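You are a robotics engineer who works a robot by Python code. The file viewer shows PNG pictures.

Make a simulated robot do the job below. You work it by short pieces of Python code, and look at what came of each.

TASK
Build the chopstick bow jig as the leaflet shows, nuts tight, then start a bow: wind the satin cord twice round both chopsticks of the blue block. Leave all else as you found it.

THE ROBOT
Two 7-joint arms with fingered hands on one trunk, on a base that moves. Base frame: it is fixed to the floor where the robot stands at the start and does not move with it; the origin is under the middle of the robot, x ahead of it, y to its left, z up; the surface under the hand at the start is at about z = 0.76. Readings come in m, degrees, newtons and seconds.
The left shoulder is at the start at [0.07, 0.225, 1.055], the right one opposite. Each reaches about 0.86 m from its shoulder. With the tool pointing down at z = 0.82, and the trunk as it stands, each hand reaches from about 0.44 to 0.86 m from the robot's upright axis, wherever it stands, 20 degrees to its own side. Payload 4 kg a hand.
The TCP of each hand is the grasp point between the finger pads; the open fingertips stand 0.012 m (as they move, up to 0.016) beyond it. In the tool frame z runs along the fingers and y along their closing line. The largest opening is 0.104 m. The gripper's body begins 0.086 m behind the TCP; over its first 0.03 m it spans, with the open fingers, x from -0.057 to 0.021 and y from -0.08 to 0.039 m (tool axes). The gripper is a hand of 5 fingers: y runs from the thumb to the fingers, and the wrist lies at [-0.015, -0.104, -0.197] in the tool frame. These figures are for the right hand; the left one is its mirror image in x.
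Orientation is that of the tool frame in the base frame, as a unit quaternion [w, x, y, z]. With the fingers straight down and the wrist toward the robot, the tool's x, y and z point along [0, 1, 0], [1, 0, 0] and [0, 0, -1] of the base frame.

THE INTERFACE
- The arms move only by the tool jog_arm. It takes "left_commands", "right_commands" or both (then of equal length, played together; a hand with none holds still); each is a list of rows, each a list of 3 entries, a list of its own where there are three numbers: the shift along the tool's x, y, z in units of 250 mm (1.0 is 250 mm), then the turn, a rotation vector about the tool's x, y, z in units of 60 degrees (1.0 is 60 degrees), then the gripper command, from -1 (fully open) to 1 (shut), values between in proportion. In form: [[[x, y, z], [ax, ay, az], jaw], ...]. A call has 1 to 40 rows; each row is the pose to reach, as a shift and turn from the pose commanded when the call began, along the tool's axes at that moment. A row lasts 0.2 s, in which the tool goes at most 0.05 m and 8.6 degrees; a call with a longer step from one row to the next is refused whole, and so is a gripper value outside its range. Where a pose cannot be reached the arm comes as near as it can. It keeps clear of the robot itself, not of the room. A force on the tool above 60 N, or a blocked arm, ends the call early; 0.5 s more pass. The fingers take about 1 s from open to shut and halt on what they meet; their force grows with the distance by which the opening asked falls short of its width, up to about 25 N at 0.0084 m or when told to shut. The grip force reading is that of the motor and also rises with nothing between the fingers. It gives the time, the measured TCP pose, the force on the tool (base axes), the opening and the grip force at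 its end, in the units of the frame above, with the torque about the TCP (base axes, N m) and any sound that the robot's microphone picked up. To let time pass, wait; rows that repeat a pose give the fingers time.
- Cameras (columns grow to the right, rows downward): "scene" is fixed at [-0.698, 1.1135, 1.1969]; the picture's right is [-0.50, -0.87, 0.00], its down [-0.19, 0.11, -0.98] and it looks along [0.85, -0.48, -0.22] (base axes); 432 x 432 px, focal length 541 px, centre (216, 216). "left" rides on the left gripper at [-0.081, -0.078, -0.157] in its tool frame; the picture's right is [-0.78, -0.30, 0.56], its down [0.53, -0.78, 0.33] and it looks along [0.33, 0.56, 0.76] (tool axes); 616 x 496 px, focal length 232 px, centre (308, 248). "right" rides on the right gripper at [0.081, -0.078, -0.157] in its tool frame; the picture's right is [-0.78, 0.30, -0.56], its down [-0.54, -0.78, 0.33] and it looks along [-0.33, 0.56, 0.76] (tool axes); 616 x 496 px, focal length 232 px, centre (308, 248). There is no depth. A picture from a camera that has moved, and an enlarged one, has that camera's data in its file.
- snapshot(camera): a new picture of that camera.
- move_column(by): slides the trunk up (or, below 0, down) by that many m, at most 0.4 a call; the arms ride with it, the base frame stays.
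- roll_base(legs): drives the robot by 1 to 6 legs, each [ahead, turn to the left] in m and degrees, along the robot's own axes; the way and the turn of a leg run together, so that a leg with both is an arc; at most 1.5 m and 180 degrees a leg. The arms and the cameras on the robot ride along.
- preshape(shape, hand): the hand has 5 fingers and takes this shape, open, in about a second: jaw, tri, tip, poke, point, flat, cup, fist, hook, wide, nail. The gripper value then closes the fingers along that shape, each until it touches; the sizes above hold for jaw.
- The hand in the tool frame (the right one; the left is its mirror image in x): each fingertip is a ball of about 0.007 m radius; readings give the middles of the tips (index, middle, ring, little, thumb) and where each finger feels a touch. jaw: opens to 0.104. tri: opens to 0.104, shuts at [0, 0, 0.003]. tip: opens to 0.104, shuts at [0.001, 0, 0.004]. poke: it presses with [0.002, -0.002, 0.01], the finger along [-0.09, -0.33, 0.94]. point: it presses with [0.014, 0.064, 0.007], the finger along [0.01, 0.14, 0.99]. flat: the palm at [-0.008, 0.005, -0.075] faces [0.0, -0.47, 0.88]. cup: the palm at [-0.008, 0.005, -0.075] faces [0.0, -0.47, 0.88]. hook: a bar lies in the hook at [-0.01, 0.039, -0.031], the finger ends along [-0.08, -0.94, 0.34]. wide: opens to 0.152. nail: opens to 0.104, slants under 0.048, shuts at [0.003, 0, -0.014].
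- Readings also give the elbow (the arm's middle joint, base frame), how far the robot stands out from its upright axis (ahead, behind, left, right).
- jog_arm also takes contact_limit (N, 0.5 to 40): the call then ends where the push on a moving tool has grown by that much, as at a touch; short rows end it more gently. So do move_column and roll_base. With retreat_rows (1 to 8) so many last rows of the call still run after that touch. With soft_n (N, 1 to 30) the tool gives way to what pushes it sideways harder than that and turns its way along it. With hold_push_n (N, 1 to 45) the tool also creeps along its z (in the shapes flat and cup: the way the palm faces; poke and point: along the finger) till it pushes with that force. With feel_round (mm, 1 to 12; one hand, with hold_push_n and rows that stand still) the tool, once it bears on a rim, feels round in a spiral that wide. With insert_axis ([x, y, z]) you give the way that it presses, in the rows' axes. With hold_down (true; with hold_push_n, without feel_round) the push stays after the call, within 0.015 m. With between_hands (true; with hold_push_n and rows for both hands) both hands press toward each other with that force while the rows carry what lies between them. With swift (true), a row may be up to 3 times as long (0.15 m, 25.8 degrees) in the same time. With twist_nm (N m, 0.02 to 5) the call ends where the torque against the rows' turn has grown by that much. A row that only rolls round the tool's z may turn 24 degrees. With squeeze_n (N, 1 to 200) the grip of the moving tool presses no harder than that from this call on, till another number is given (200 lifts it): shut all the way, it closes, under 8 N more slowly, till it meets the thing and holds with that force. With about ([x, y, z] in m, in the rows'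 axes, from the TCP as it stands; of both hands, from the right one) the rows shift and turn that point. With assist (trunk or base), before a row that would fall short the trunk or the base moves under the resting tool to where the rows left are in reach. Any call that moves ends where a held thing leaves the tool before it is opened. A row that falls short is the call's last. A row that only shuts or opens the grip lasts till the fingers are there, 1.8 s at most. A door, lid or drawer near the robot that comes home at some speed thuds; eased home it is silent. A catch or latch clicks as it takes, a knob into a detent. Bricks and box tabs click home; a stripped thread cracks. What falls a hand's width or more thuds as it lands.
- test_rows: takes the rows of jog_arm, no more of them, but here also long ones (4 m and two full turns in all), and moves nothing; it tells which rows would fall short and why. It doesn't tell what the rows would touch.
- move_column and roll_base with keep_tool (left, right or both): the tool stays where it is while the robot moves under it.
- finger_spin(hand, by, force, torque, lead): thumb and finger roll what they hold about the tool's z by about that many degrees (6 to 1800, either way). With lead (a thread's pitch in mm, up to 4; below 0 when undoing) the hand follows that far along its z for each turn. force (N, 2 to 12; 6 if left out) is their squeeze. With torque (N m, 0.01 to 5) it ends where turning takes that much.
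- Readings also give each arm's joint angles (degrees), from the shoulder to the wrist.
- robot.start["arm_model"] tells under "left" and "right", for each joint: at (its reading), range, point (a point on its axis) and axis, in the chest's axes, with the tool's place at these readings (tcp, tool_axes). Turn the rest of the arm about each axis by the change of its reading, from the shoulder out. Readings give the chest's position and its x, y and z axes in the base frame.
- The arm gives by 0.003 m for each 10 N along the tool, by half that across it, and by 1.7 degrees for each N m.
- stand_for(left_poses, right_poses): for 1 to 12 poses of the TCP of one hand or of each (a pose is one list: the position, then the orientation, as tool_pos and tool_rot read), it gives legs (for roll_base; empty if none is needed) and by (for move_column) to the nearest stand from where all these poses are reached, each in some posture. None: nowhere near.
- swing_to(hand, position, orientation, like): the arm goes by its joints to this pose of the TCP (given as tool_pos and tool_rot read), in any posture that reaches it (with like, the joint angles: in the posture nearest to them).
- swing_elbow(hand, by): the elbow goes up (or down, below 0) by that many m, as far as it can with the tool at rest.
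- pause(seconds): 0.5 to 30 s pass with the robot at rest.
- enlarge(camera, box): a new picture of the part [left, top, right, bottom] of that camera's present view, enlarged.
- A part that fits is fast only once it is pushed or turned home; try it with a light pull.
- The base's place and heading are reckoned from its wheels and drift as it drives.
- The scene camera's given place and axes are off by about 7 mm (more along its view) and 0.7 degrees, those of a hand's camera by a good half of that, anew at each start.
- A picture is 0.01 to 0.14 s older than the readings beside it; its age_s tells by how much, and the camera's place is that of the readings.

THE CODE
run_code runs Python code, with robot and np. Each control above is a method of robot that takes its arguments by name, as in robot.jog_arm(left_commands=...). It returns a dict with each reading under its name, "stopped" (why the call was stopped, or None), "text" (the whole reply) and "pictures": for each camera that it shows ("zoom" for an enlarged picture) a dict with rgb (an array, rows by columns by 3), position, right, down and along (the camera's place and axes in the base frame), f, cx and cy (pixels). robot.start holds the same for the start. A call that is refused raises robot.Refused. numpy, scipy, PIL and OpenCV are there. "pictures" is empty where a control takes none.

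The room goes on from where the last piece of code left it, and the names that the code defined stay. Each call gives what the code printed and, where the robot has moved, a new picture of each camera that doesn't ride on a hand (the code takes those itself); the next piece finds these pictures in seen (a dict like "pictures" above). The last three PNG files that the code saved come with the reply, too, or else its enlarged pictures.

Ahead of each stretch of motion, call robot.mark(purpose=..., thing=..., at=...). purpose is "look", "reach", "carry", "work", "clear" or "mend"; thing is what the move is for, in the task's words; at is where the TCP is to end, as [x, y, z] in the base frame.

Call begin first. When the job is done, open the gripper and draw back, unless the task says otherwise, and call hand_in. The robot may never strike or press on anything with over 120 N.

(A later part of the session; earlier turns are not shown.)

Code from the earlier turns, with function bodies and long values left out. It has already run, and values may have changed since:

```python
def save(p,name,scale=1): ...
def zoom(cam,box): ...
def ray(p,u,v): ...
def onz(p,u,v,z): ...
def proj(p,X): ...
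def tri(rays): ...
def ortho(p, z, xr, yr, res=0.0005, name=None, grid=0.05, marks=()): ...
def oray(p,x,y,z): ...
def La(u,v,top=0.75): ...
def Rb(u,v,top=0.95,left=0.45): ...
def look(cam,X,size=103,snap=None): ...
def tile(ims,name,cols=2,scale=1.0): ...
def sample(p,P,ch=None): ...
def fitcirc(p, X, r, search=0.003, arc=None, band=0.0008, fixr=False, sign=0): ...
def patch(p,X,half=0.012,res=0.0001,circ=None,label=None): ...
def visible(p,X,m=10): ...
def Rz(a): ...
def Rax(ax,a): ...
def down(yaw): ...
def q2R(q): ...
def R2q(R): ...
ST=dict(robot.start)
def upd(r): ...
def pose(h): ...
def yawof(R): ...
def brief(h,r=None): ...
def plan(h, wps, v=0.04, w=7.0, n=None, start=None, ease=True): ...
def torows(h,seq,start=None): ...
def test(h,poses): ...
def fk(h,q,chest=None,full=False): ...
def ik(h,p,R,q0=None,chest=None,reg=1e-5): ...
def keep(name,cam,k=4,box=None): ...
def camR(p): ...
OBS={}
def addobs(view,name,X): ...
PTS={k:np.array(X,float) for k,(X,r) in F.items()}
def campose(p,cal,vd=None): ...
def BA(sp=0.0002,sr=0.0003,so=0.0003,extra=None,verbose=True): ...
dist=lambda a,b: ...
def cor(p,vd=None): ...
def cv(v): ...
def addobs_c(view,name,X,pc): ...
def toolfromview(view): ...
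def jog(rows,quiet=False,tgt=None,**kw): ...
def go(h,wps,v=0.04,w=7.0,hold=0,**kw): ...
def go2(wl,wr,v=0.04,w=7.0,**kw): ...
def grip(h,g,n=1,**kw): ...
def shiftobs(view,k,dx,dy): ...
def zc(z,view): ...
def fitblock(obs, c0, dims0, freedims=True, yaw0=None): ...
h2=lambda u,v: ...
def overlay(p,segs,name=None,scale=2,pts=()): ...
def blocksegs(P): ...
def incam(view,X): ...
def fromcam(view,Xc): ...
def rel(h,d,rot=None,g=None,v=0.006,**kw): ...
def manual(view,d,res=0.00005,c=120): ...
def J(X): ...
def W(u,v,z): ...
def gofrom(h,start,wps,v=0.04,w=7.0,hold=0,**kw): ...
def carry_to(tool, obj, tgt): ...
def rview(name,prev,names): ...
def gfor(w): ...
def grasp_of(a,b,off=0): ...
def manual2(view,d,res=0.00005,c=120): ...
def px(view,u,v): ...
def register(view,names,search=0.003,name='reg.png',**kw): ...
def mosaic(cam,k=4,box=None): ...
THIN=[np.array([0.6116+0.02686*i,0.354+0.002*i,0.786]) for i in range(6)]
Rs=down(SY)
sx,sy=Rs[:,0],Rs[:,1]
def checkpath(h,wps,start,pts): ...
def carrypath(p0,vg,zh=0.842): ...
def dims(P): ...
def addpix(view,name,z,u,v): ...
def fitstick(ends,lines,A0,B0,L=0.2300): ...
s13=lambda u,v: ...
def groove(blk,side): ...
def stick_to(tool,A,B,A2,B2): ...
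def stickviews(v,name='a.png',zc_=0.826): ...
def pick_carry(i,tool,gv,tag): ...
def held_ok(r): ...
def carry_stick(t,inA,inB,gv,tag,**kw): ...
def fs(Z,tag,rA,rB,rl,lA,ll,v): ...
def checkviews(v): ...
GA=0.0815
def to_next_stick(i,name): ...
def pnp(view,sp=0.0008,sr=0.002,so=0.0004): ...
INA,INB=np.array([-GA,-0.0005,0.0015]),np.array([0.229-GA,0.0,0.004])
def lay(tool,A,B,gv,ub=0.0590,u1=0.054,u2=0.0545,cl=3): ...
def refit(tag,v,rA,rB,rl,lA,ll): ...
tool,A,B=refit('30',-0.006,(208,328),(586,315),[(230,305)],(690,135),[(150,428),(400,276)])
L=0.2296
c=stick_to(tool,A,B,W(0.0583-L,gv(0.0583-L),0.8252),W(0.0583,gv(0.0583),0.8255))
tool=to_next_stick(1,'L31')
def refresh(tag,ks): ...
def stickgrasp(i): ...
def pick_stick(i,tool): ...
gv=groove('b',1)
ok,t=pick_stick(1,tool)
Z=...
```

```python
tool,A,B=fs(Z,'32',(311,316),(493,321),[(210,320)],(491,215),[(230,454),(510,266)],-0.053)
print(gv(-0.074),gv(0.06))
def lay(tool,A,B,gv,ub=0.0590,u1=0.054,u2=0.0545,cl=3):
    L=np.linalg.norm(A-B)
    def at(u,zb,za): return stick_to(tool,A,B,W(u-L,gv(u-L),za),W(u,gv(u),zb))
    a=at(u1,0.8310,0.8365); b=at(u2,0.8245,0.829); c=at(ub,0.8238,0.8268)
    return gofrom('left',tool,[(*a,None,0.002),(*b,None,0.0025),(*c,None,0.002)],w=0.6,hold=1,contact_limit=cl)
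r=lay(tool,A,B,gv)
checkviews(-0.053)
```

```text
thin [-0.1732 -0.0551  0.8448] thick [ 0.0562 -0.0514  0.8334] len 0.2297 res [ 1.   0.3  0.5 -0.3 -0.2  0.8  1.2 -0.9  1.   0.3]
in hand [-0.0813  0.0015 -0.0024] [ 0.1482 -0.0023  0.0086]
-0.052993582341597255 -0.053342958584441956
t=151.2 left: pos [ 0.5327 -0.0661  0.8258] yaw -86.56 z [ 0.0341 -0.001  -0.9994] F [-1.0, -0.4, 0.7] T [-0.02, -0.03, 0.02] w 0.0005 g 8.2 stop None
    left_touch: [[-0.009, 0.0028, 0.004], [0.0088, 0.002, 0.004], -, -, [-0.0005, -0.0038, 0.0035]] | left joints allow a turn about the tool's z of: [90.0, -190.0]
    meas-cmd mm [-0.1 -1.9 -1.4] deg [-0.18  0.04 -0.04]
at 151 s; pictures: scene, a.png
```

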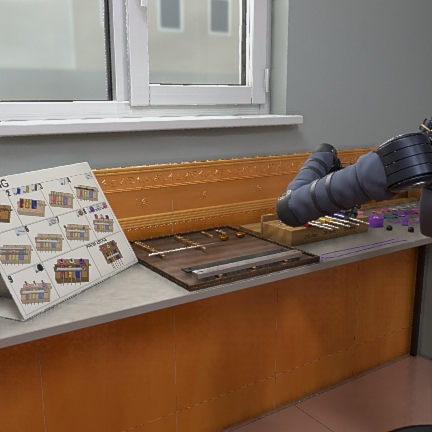

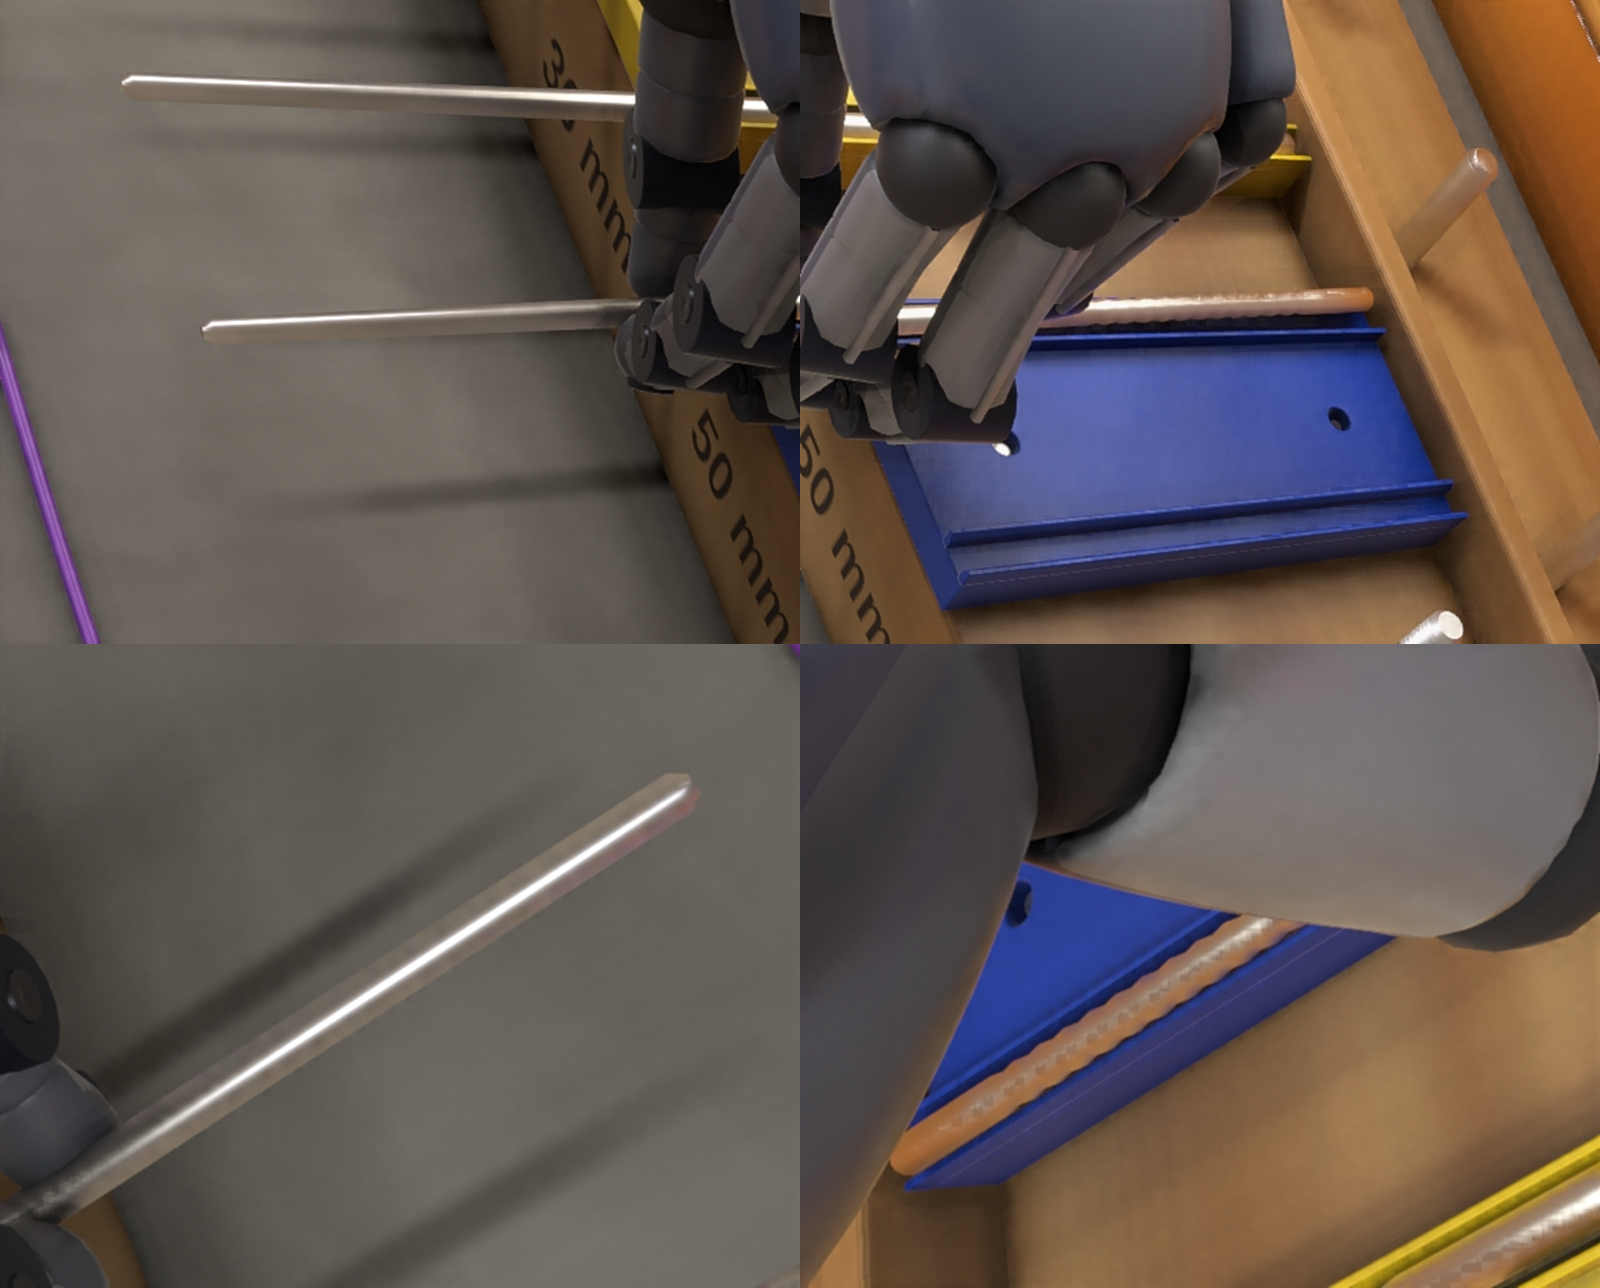

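```python
tool,A,B=refit('33',-0.053,(201,333),(573,298),[(320,308)],(697,143),[(130,496),(440,291)])
```

```text
R33 vd [-0.03 -0.98  0.59 -0.01 -0.22 -0.31] res {'studR': 0.4, 'spV': 0.4, 'spP': 0.2, 'bHn': 0.2, 'bHf': 0.5}
L33 vd [-0.41 -0.52  1.22  1.35 -0.59 -1.1 ] res {'spV': 0.5, 'yHn': 0.7, 'yHf': 0.9}
thin [-0.1719 -0.053   0.8232] thick [ 0.0568 -0.0515  0.8308] len 0.2289 res [ 0.6 -0.3  0.2 -0.6  0.5 -0.6 -1.  -1.6  2.3 -0.9]
in hand [-0.0818  0.0021  0.0008] [ 0.1469 -0.004   0.0015]
at 151 s; pictures: reg.png
```

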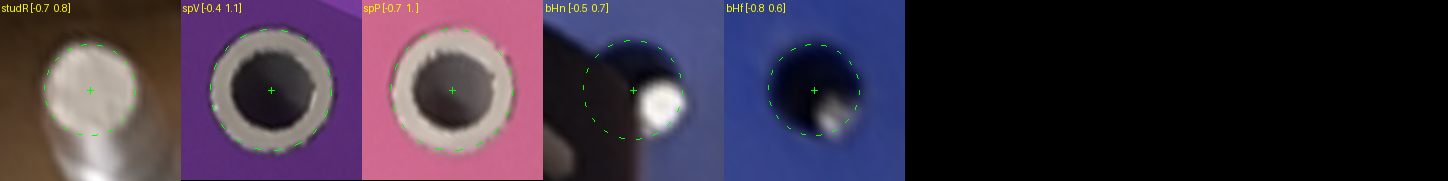

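```python
L=0.229
a=stick_to(tool,A,B,W(0.0572-L,gv(0.0572-L),A[2]),W(0.0572,gv(0.0572),B[2]))
c=stick_to(tool,A,B,W(0.0585-L,gv(0.0585-L),0.8280),W(0.0585,gv(0.0585),0.8262))
r=gofrom('left',tool,[(*a,None,0.001),(*c,None,0.001)],w=0.5,hold=1)
checkviews(-0.053)
```

```text
t=152.9 left: pos [ 0.5339 -0.0652  0.8279] yaw -87.25 z [-0.002 -0.002 -1.   ] F [-0.5, 0.5, -0.1] T [-0.01, 0.0, 0.01] w 0.0005 g 7.7 stop None
    left_touch: [[-0.0097, 0.0028, 0.0044], [0.0083, 0.0028, 0.0036], -, -, [-0.0002, -0.0031, 0.003]] | left joints allow a turn about the tool's z of: [80.0, -180.0]
    meas-cmd mm [-0.6 -0.6 -0.8] deg [-0.05 -0.24 -0.21]
at 153 s; pictures: scene, a.png
```

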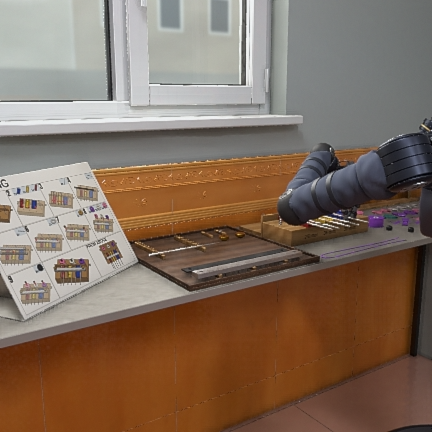

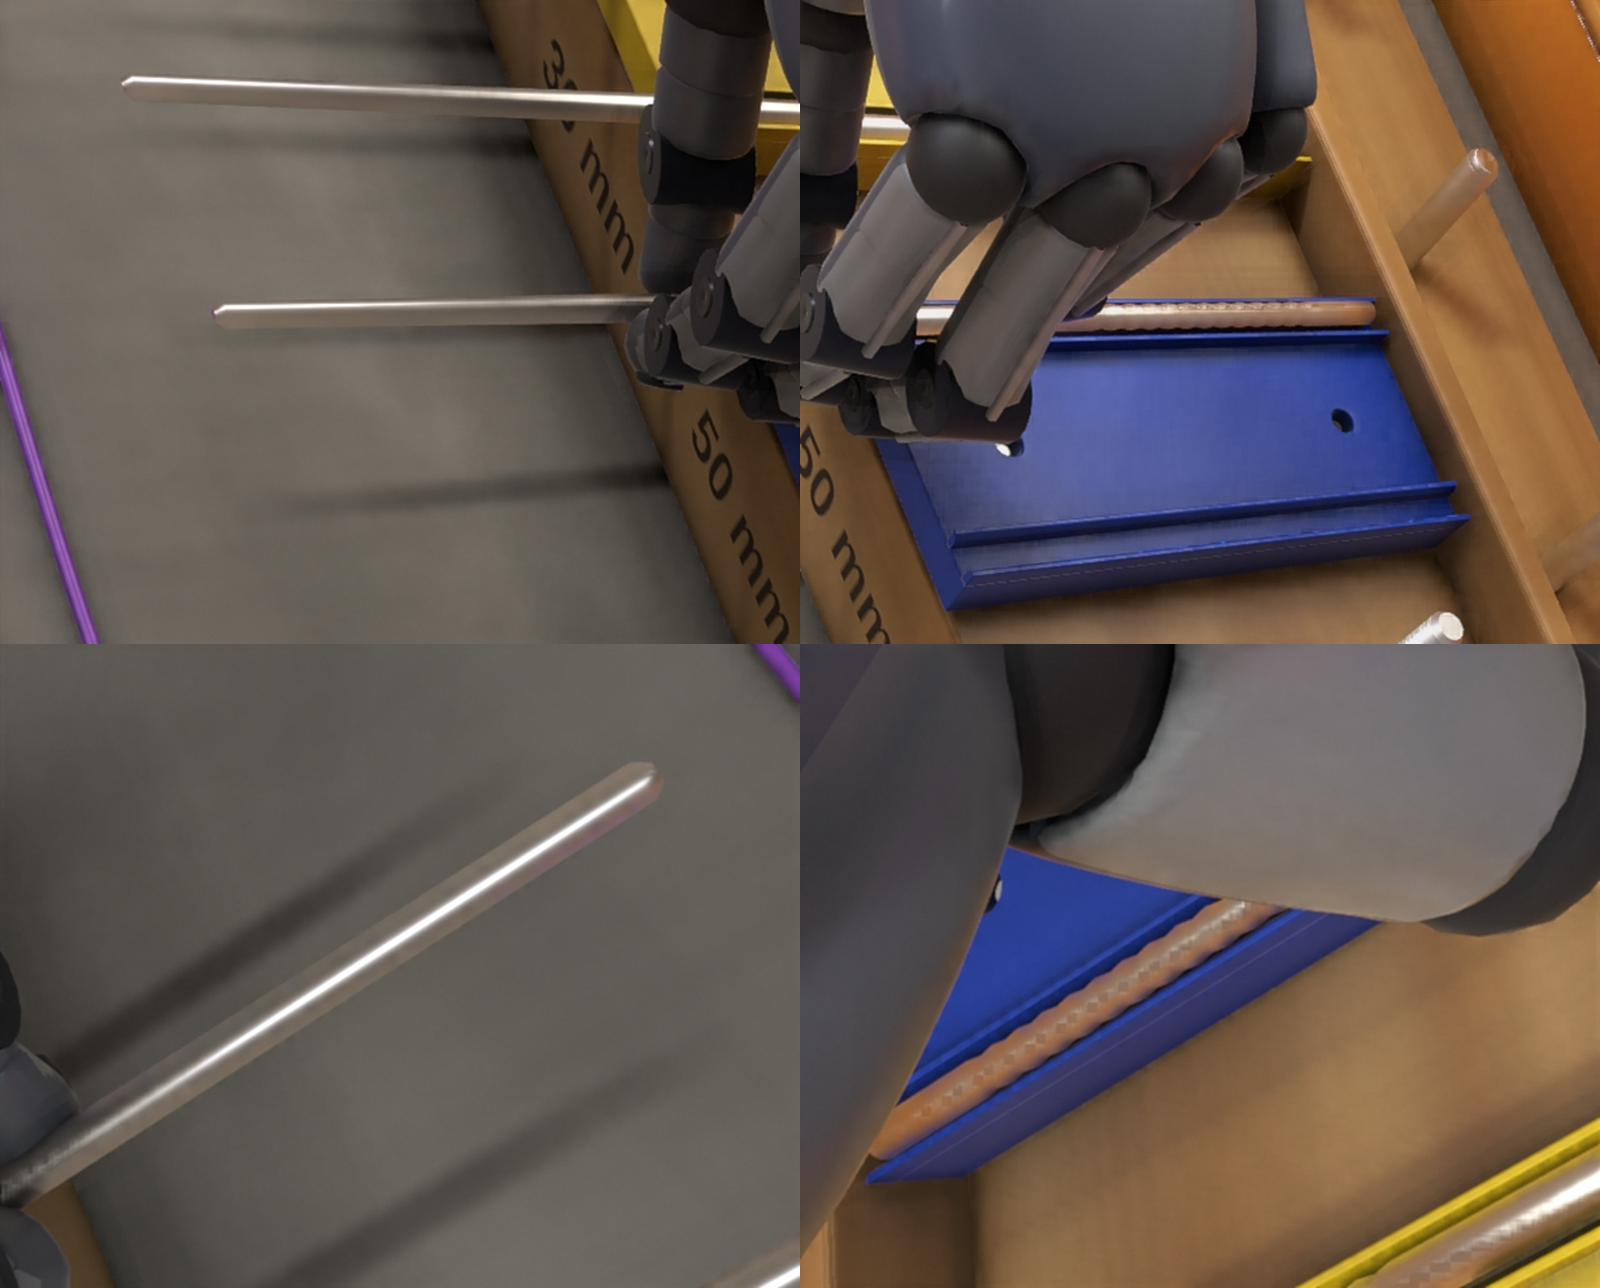

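```python
tool=to_next_stick(0,'L34')
```

```text
t=158.5 left: pos [0.6027 0.4358 0.8053] yaw 4.30 z [-0.0054 -0.0059 -1.    ] F [-0.1, 0.4, 0.3] T [0.01, 0.02, -0.02] w 0.0136 g 0.1 stop None
    left joints allow a turn about the tool's z of: [90.0, -140.0]
    meas-cmd mm [-2.4 -0.4 -1.6] deg [-0.38  0.07 -0.11]
L34 vd [ 0.85 -0.67  1.17 -0.44 -0.95  0.71] res {'nutR': 0.3, 'nutL': 0.5, 'washR': 0.5, 'washL': 0.2}
[0.6041 0.4367 0.8072] [0.6064 0.4353 0.7868]
at 158 s; pictures: scene, reg.png, a.png
```

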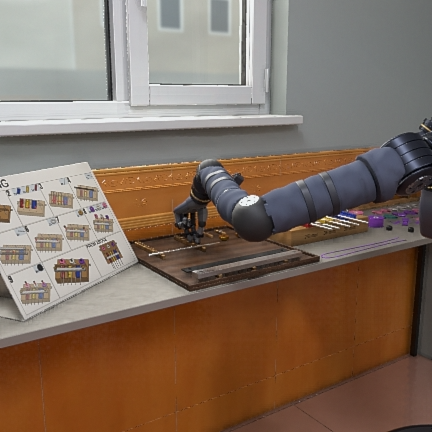

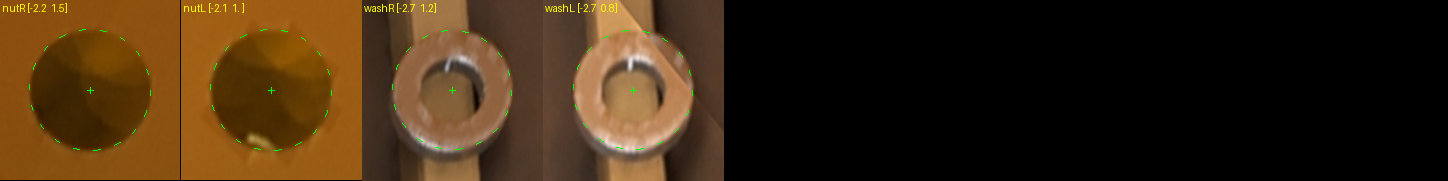

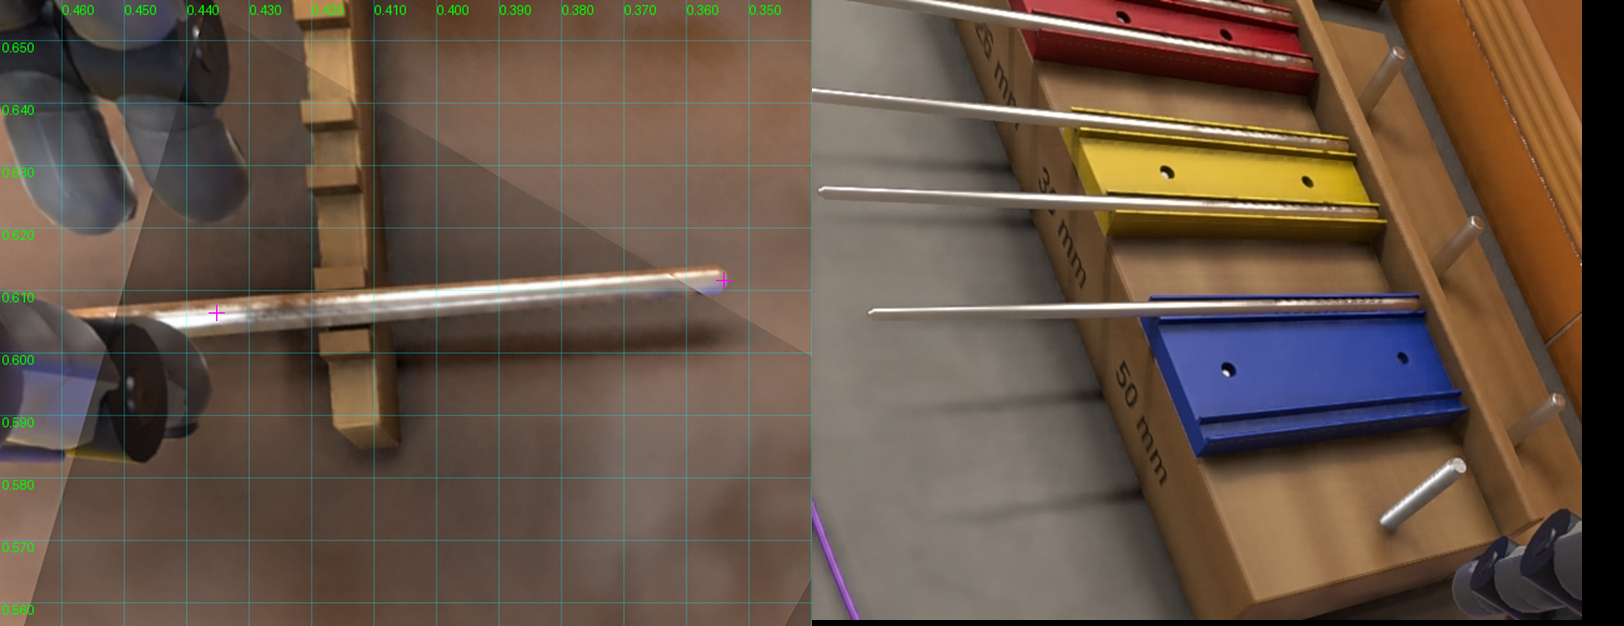

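```python
refresh('34',['bHn','bHf'])
INA,INB=np.array([-GA,0.0,-0.0008]),np.array([0.229-GA,-0.001,0.006])
gv=groove('b',-1)
ok,t=pick_stick(0,tool)
if ok: Z=carry_stick(t,INA,INB,gv,'35',squeeze_n=8)
else: save(zoom('left',[240,220,360,317]),'a.png',1.5)
```

```text
R34 vd [-0.22 -1.04  0.78  0.41 -0.28 -0.12] res {'studR': 0.3, 'spV': 0.4, 'spP': 0.4, 'nutL': 0.2, 'washR': 0.4, 'studL': 0.6}
bHn [ 0.9 -0.1  0. ] 6.28 0.023
bHf [ 0.9 -0.3  0. ] 5.95 0.054
t=160.0 left: pos [0.608  0.4343 0.7848] yaw 4.30 z [-0.0016  0.0042 -1.    ] F [0.4, 0.5, 0.4] T [0.02, 0.0, 0.02] w 0.0136 g 0.0 stop None
    left joints allow a turn about the tool's z of: [90.0, -140.0]
    meas-cmd mm [ 0.5 -0.7 -1.7] deg [-0.16  0.13  0.01]
t=161.1 left: pos [0.6078 0.4343 0.785 ] yaw 4.30 z [-0.0016  0.0042 -1.    ] F [0.8, -0.7, -1.1] T [-0.04, 0.0, -0.02] w 0.0009 g 6.1 stop None
    left_mean force: [-0.27, 0.34, 0.29] | right_mean force: [-0.28, -0.35, 0.11] | left joints allow a turn about the tool's z of: [90.0, -140.0]
    meas-cmd mm [ 0.3 -0.7 -1.5] deg [-0.16  0.13  0.01]
at 161 s; pictures: scene, reg.png, a.png
```

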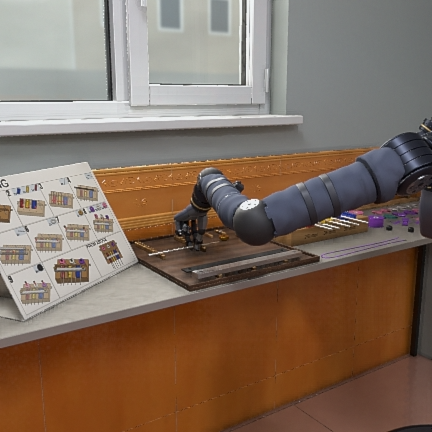

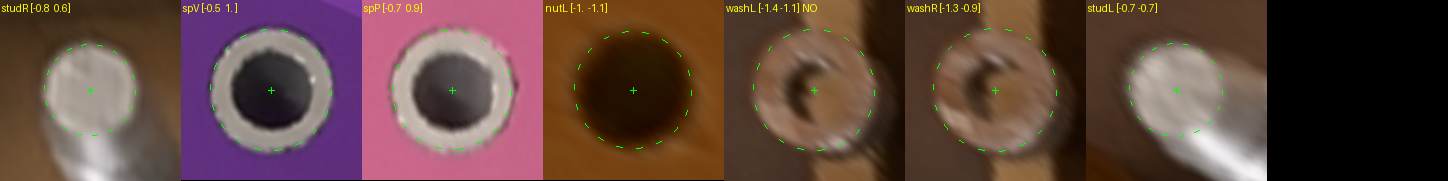

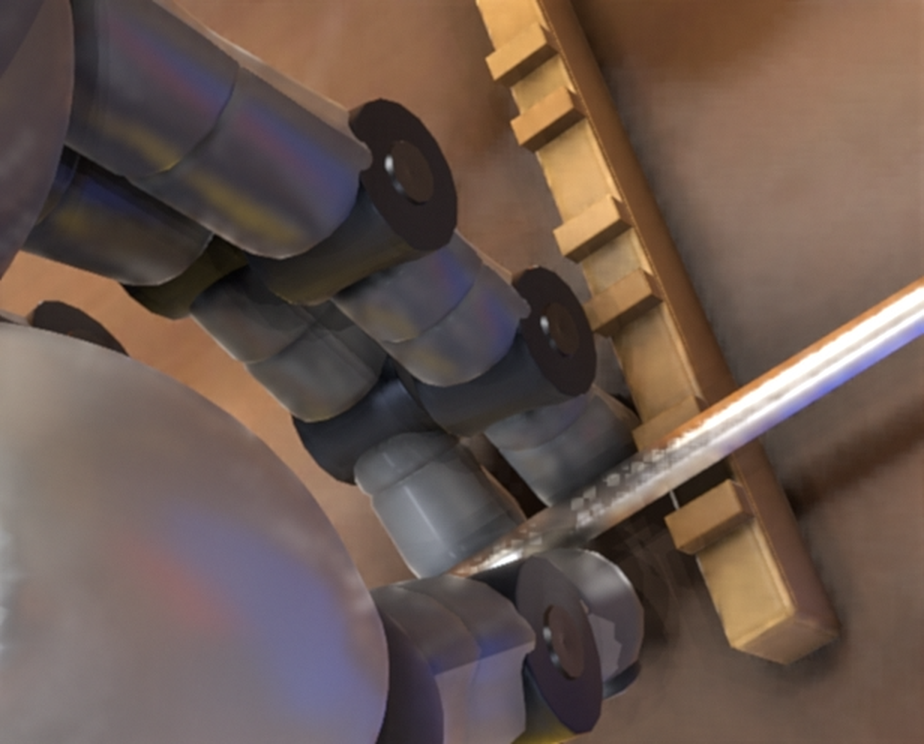

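```python
r=upd(robot.pause(seconds=0.5)); brief('left',r); print(ST['left_fingertips'])
save(zoom('left',[270,250,350,314]),'a.png',1.5)
save(look('scene',[0.607,0.435,0.79],36),'b.png',2)
```

```text
t=161.6 left: pos [0.608  0.4344 0.7849] yaw 4.30 z [-0.0016  0.0042 -1.    ] F [-0.5, 0.6, -0.8] T [0.0, -0.02, -0.01] w 0.0012 g 3.4 stop None
    left_mean force: [0.18, 0.62, -0.25] | right_mean force: [0.12, -0.07, -0.11]
[[-0.0089, 0.0056, 0.0024], [0.0093, 0.004, 0.0032], [0.0252, -0.0074, -0.0614], [0.0357, -0.0072, -0.0677], [-0.0003, -0.003, 0.001]]
at 162 s; pictures: scene, a.png, b.png
```

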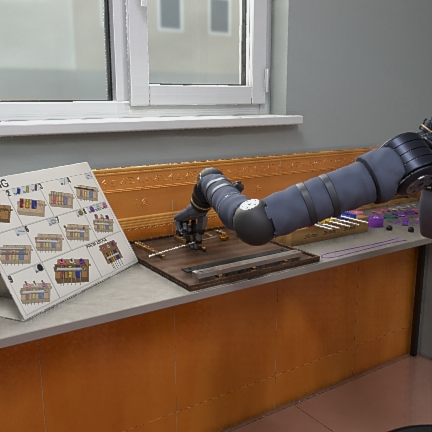

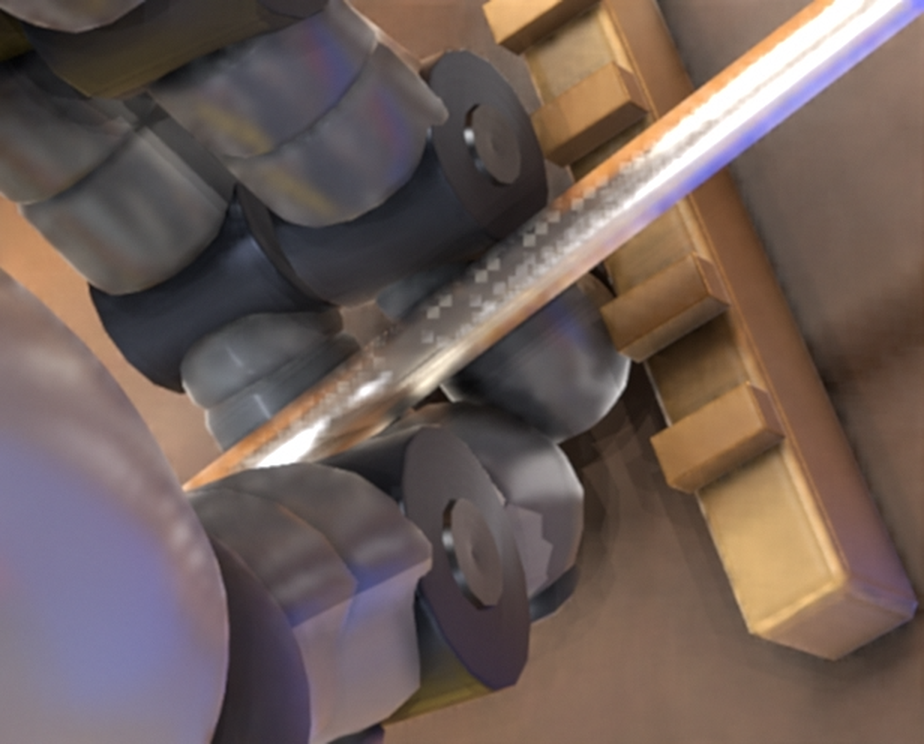

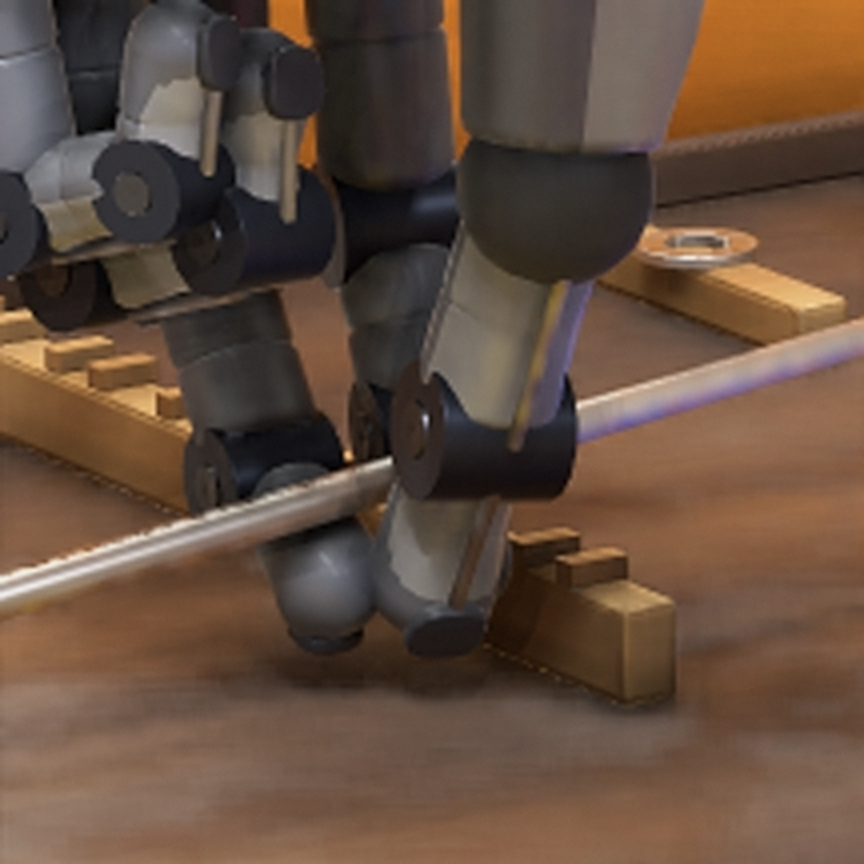

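```python
robot.mark(purpose='mend',thing='chopstick',at=(t[0]+[0,0,0.0015]).tolist())
d=(Rs.T@np.array([-0.001,0.0005,0.0014])/0.25)
r=jog({'left':[[(d*min(1,(k+1)/3)).tolist(),[0,0,0],gfor(w)] for k,w in enumerate([0.001,0.004,0.007,0.010,0.0125,0.0125,0.0125])]})
keep('L36','left'); register('L36',['nutR','nutL','washR','washL','rubR','rubL'])
tool=toolfromview('L36'); print(tool[0],stickgrasp(0))
ortho(cv('L36'),0.786,(0.56,0.66),(0.34,0.60),0.0002,'a.png',grid=0.01,marks=[THIN[0],stickgrasp(0),THIN[0]+sx*0.229])
save(look('scene',[0.607,0.47,0.79],80),'b.png',2.4)
```

```text
t=163.8 left: pos [0.6069 0.437  0.786 ] yaw 4.30 z [-0.0016  0.0042 -1.    ] F [0.1, 0.0, -0.4] T [0.03, -0.02, 0.01] w 0.0124 g 0.1 stop None
    left_mean force: [-0.16, 0.01, -0.06] | right_mean force: [-0.02, -0.1, 0.16] | left joints allow a turn about the tool's z of: [90.0, -140.0]
    meas-cmd mm [ 0.4  1.5 -1.9] deg [-0.16  0.13  0.01]
L36 vd [-1.15  0.    0.88 -0.1  -1.16 -1.18] res {'nutR': 0.3, 'nutL': 0.3, 'washR': 0.3, 'washL': 0.3}
[0.6069 0.4357 0.7874] [0.6064 0.4353 0.7868]
at 164 s; pictures: scene, reg.png, a.png, b.png
```

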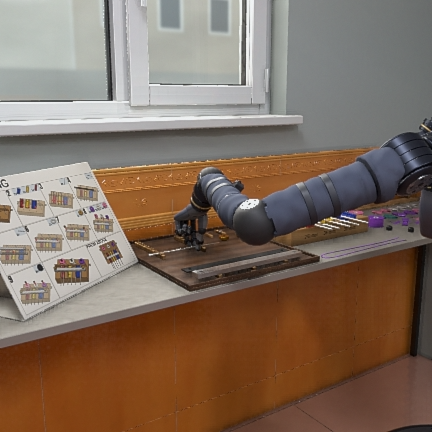

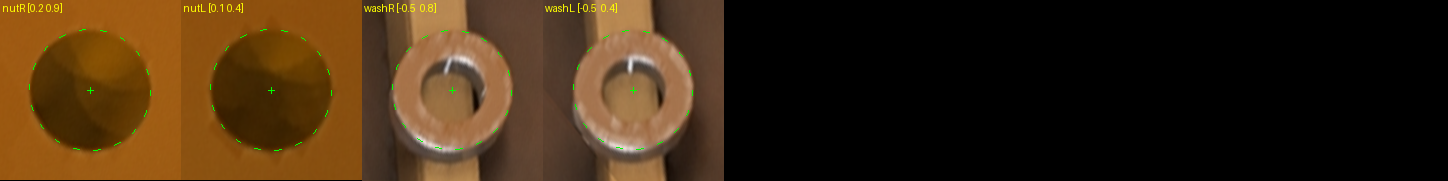

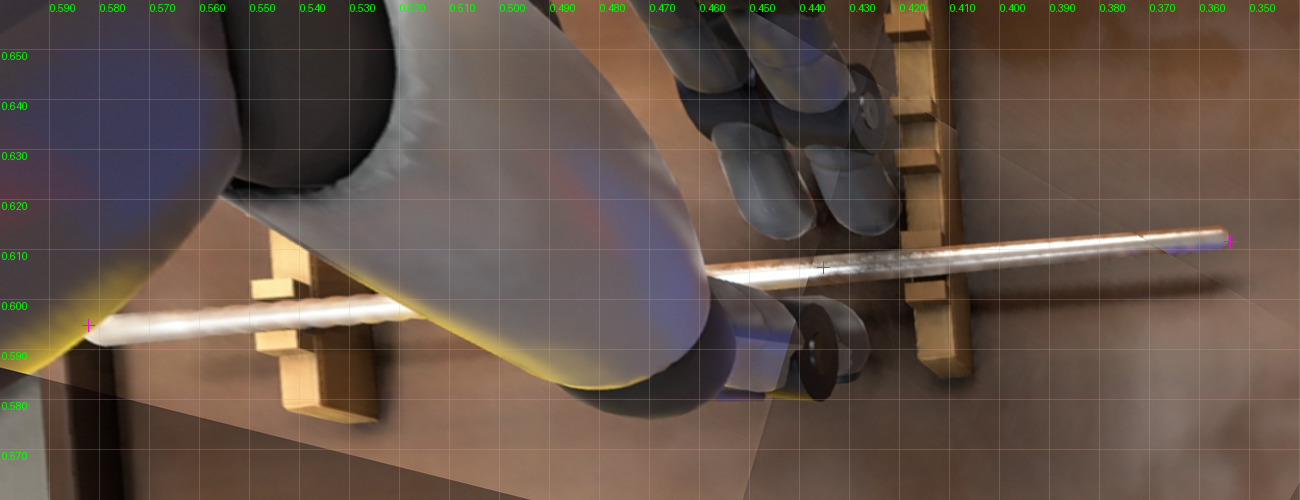

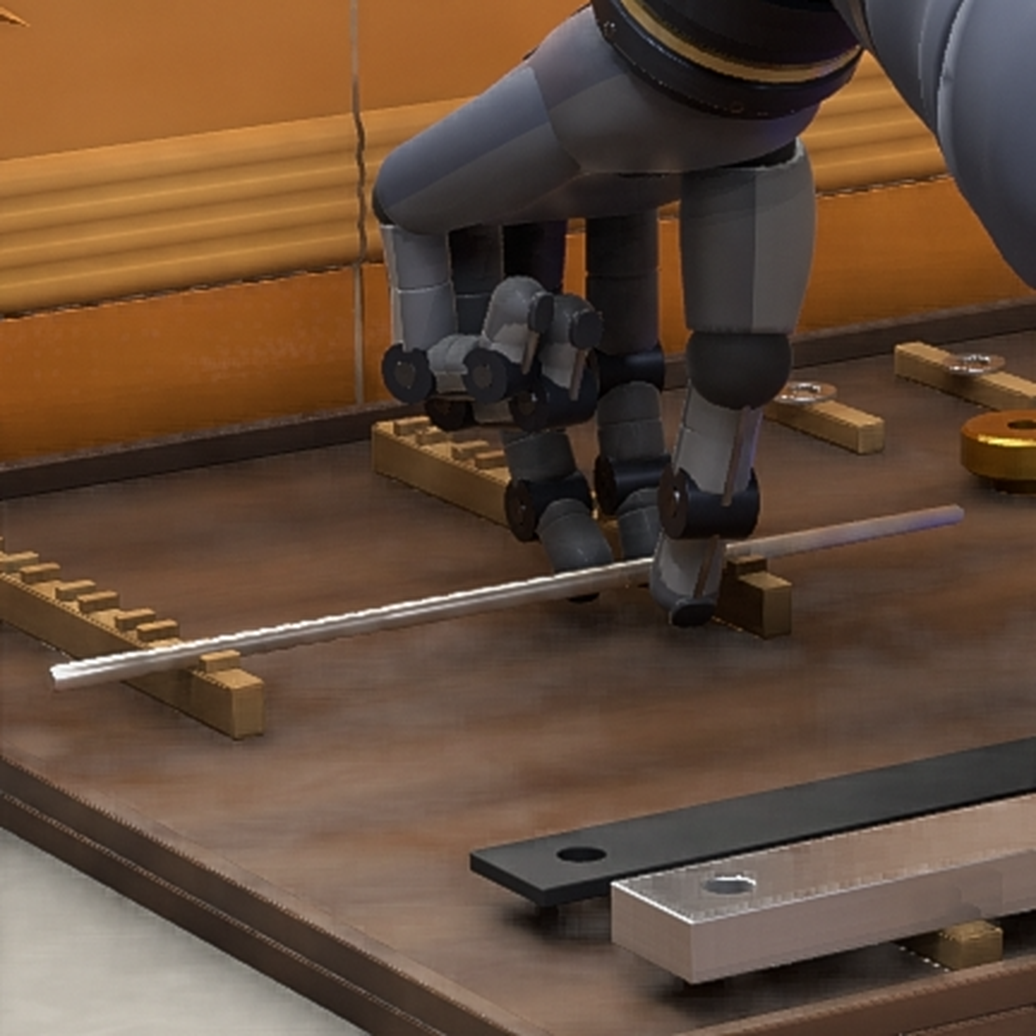

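```python
r=rel('left',[-0.0008,0,0.0003],v=0.002)
r=grip('left',1.0,n=2,squeeze_n=6)
ok=held_ok(r) and 0.0025<np.mean([q[2] for q in r['left_touch'] if q])<0.0047
if ok: Z=carry_stick((tool[0]+[-0.0008,0,0.0003],tool[1]),INA,INB,gv,'37',squeeze_n=8)
else: save(zoom('left',[240,220,360,317]),'a.png',1.5)
```

```text
t=164.4 left: pos [0.6041 0.4352 0.785 ] yaw 4.30 z [-0.0016  0.0042 -1.    ] F [0.8, -0.2, -0.1] T [-0.01, 0.02, -0.02] w 0.0124 g 0.1 stop None
    left joints allow a turn about the tool's z of: [90.0, -140.0]
    meas-cmd mm [-1.6 -0.3 -3.2] deg [-0.16  0.13  0.01]
t=165.9 left: pos [0.6045 0.4353 0.7854] yaw 4.30 z [-0.0016  0.0042 -1.    ] F [0.5, 0.3, 0.2] T [0.0, -0.01, 0.02] w 0.0002 g 6.1 stop None
    left_mean force: [0.19, 0.19, 0.05] | left_touch: [[-0.0089, 0.0014, 0.0025], [0.0091, 0.0027, 0.0014], -, -, [0.0, -0.0033, 0.0021]] | right_mean force: [-0.01, 0.1, -0.22] | left joints allow a turn about the tool's z of: [90.0, -140.0]
    meas-cmd mm [-1.2 -0.2 -2.8] deg [-0.16  0.13  0.01]
at 166 s; pictures: scene, a.png
```

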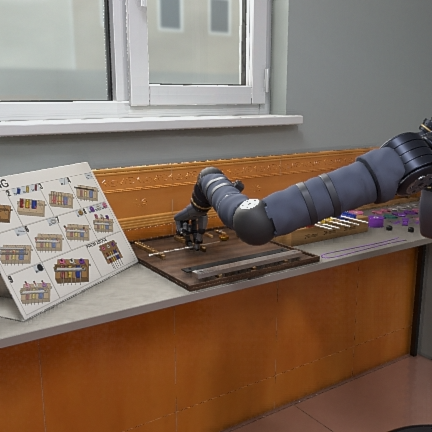

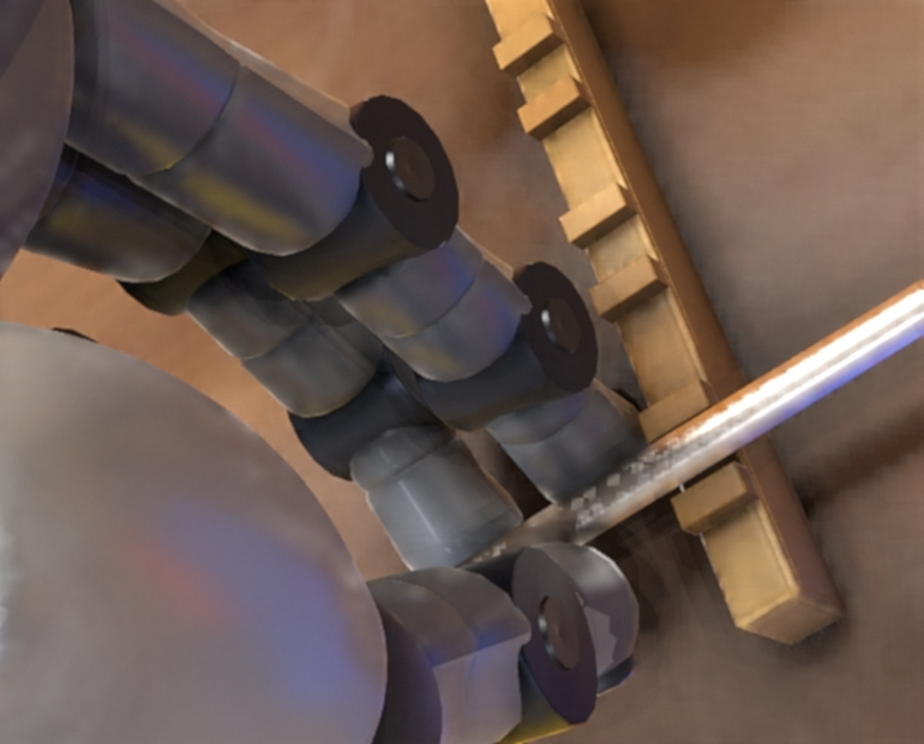

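```python
d=(Rs.T@np.array([0,0,0.0015])/0.25)
r=jog({'left':[[[0,0,0],[0,0,0],gfor(0.009)],[d.tolist(),[0,0,0],gfor(0.009)],[d.tolist(),[0,0,0],gfor(0.009)]]})
r=grip('left',1.0,n=2,squeeze_n=6)
ok=held_ok(r) and 0.0025<np.mean([q[2] for q in r['left_touch'] if q])<0.0047
if ok: Z=carry_stick((tool[0]+[-0.0012,0,0.0012],tool[1]),INA,INB,gv,'37',squeeze_n=7)
else: save(zoom('left',[240,220,360,317]),'a.png',1.5)
```

```text
t=167.6 left: pos [0.6059 0.4359 0.7879] yaw 4.30 z [-0.0016  0.0042 -1.    ] F [0.1, -1.0, 0.4] T [0.01, -0.03, -0.03] w 0.0109 g 0.1 stop None
    left joints allow a turn about the tool's z of: [90.0, -140.0]
    meas-cmd mm [ 0.2  0.4 -1.8] deg [-0.16  0.13  0.01]
t=168.7 left: pos [0.6059 0.4358 0.7883] yaw 4.30 z [-0.0016  0.0042 -1.    ] F [0.5, 0.2, 0.9] T [0.02, -0.02, 0.01] w 0.0001 g 5.7 stop None
    left_mean force: [0.2, 0.01, 0.26] | left_touch: [[-0.0099, 0.0008, 0.0061], [0.0091, 0.0013, 0.005], -, -, [-0.0004, -0.004, 0.0048]] | right_mean force: [-0.01, 0.1, 0.07] | left joints allow a turn about the tool's z of: [90.0, -140.0]
    meas-cmd mm [ 0.2  0.3 -1.4] deg [-0.16  0.13  0.01]
at 169 s; pictures: scene, a.png
```

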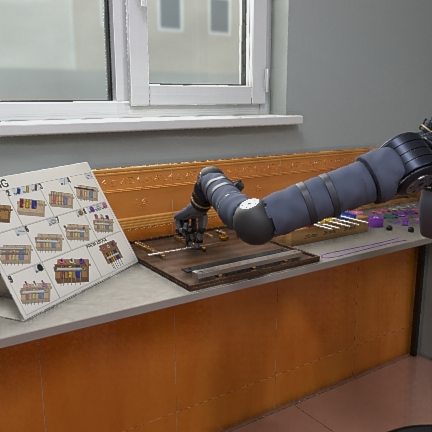

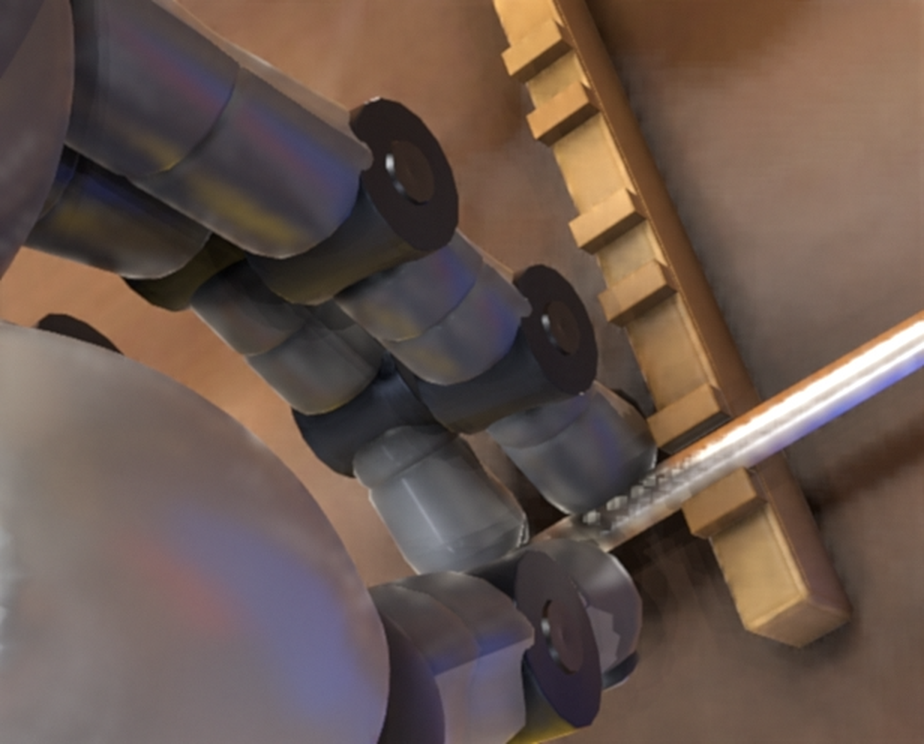

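```python
d=(Rs.T@np.array([0,0,-0.0009])/0.25)
r=jog({'left':[[[0,0,0],[0,0,0],gfor(0.009)],[d.tolist(),[0,0,0],gfor(0.009)],[d.tolist(),[0,0,0],gfor(0.009)]]})
r=grip('left',1.0,n=2,squeeze_n=6)
ok=held_ok(r) and 0.0022<np.mean([q[2] for q in r['left_touch'] if q])<0.0049
if ok: Z=carry_stick((tool[0]+[-0.0006,0,0.001],tool[1]),INA,INB,gv,'37',squeeze_n=7)
else: save(zoom('left',[240,220,360,317]),'a.png',1.5)
```

```text
t=170.5 left: pos [0.6062 0.4358 0.7873] yaw 4.30 z [-0.0016  0.0042 -1.    ] F [-0.5, -0.7, -0.4] T [-0.01, 0.02, 0.01] w 0.0093 g 0.0 stop None
    left joints allow a turn about the tool's z of: [90.0, -140.0]
    meas-cmd mm [ 0.5  0.3 -1.5] deg [-0.16  0.13  0.01]
t=171.6 left: pos [0.6062 0.4358 0.7873] yaw 4.30 z [-0.0016  0.0042 -1.    ] F [0.5, -0.1, -0.4] T [0.03, 0.01, 0.0] w 0.0 g 6.4 stop None
    left_mean force: [0.22, 0.01, 0.09] | left_touch: [[-0.0092, 0.0022, 0.0038], [0.0085, 0.0023, 0.004], -, -, [0.0006, -0.0038, 0.0034]] | right_mean force: [0.01, -0.18, -0.08] | left joints allow a turn about the tool's z of: [90.0, -140.0]
    meas-cmd mm [ 0.5  0.3 -1.5] deg [-0.16  0.13  0.01]
t=176.2 left: pos [ 0.5319 -0.115   0.8387] yaw -86.22 z [ 0.0239  0.0028 -0.9997] F [-0.6, 0.5, -0.6] T [-0.03, 0.0, -0.01] w 0.0 g 6.7 stop None
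    left_touch: [[-0.0079, 0.0022, 0.0029], [0.0084, 0.0021, 0.0045], -, -, [-0.0003, -0.0034, 0.0042]] | left joints allow a turn about the tool's z of: [60.0, -150.0]
    meas-cmd mm [-0.8  0.8 -0.9] deg [-0.06 -0.3  -0.13]
R37 vd [-0.05 -1.12  0.66  0.3  -0.03 -0.39] res {'studR': 0.4, 'spV': 0.3, 'spP': 0.2, 'rHn': 0.4}
L37 vd [ 0.13 -0.19  0.92  2.29  0.66 -2.12] res {'spV': 1.6, 'spP': 21.3, 'yHn': 0.7, 'bHn': 1.0, 'bHf': 2.0}
L37 vd [-0.05 -0.41  0.8   2.51 -0.28 -0.77] res {'spV': 0.8, 'yHn': 0.0, 'bHn': 0.7, 'bHf': 0.6}
at 176 s; pictures: scene, reg.png, a.png
```

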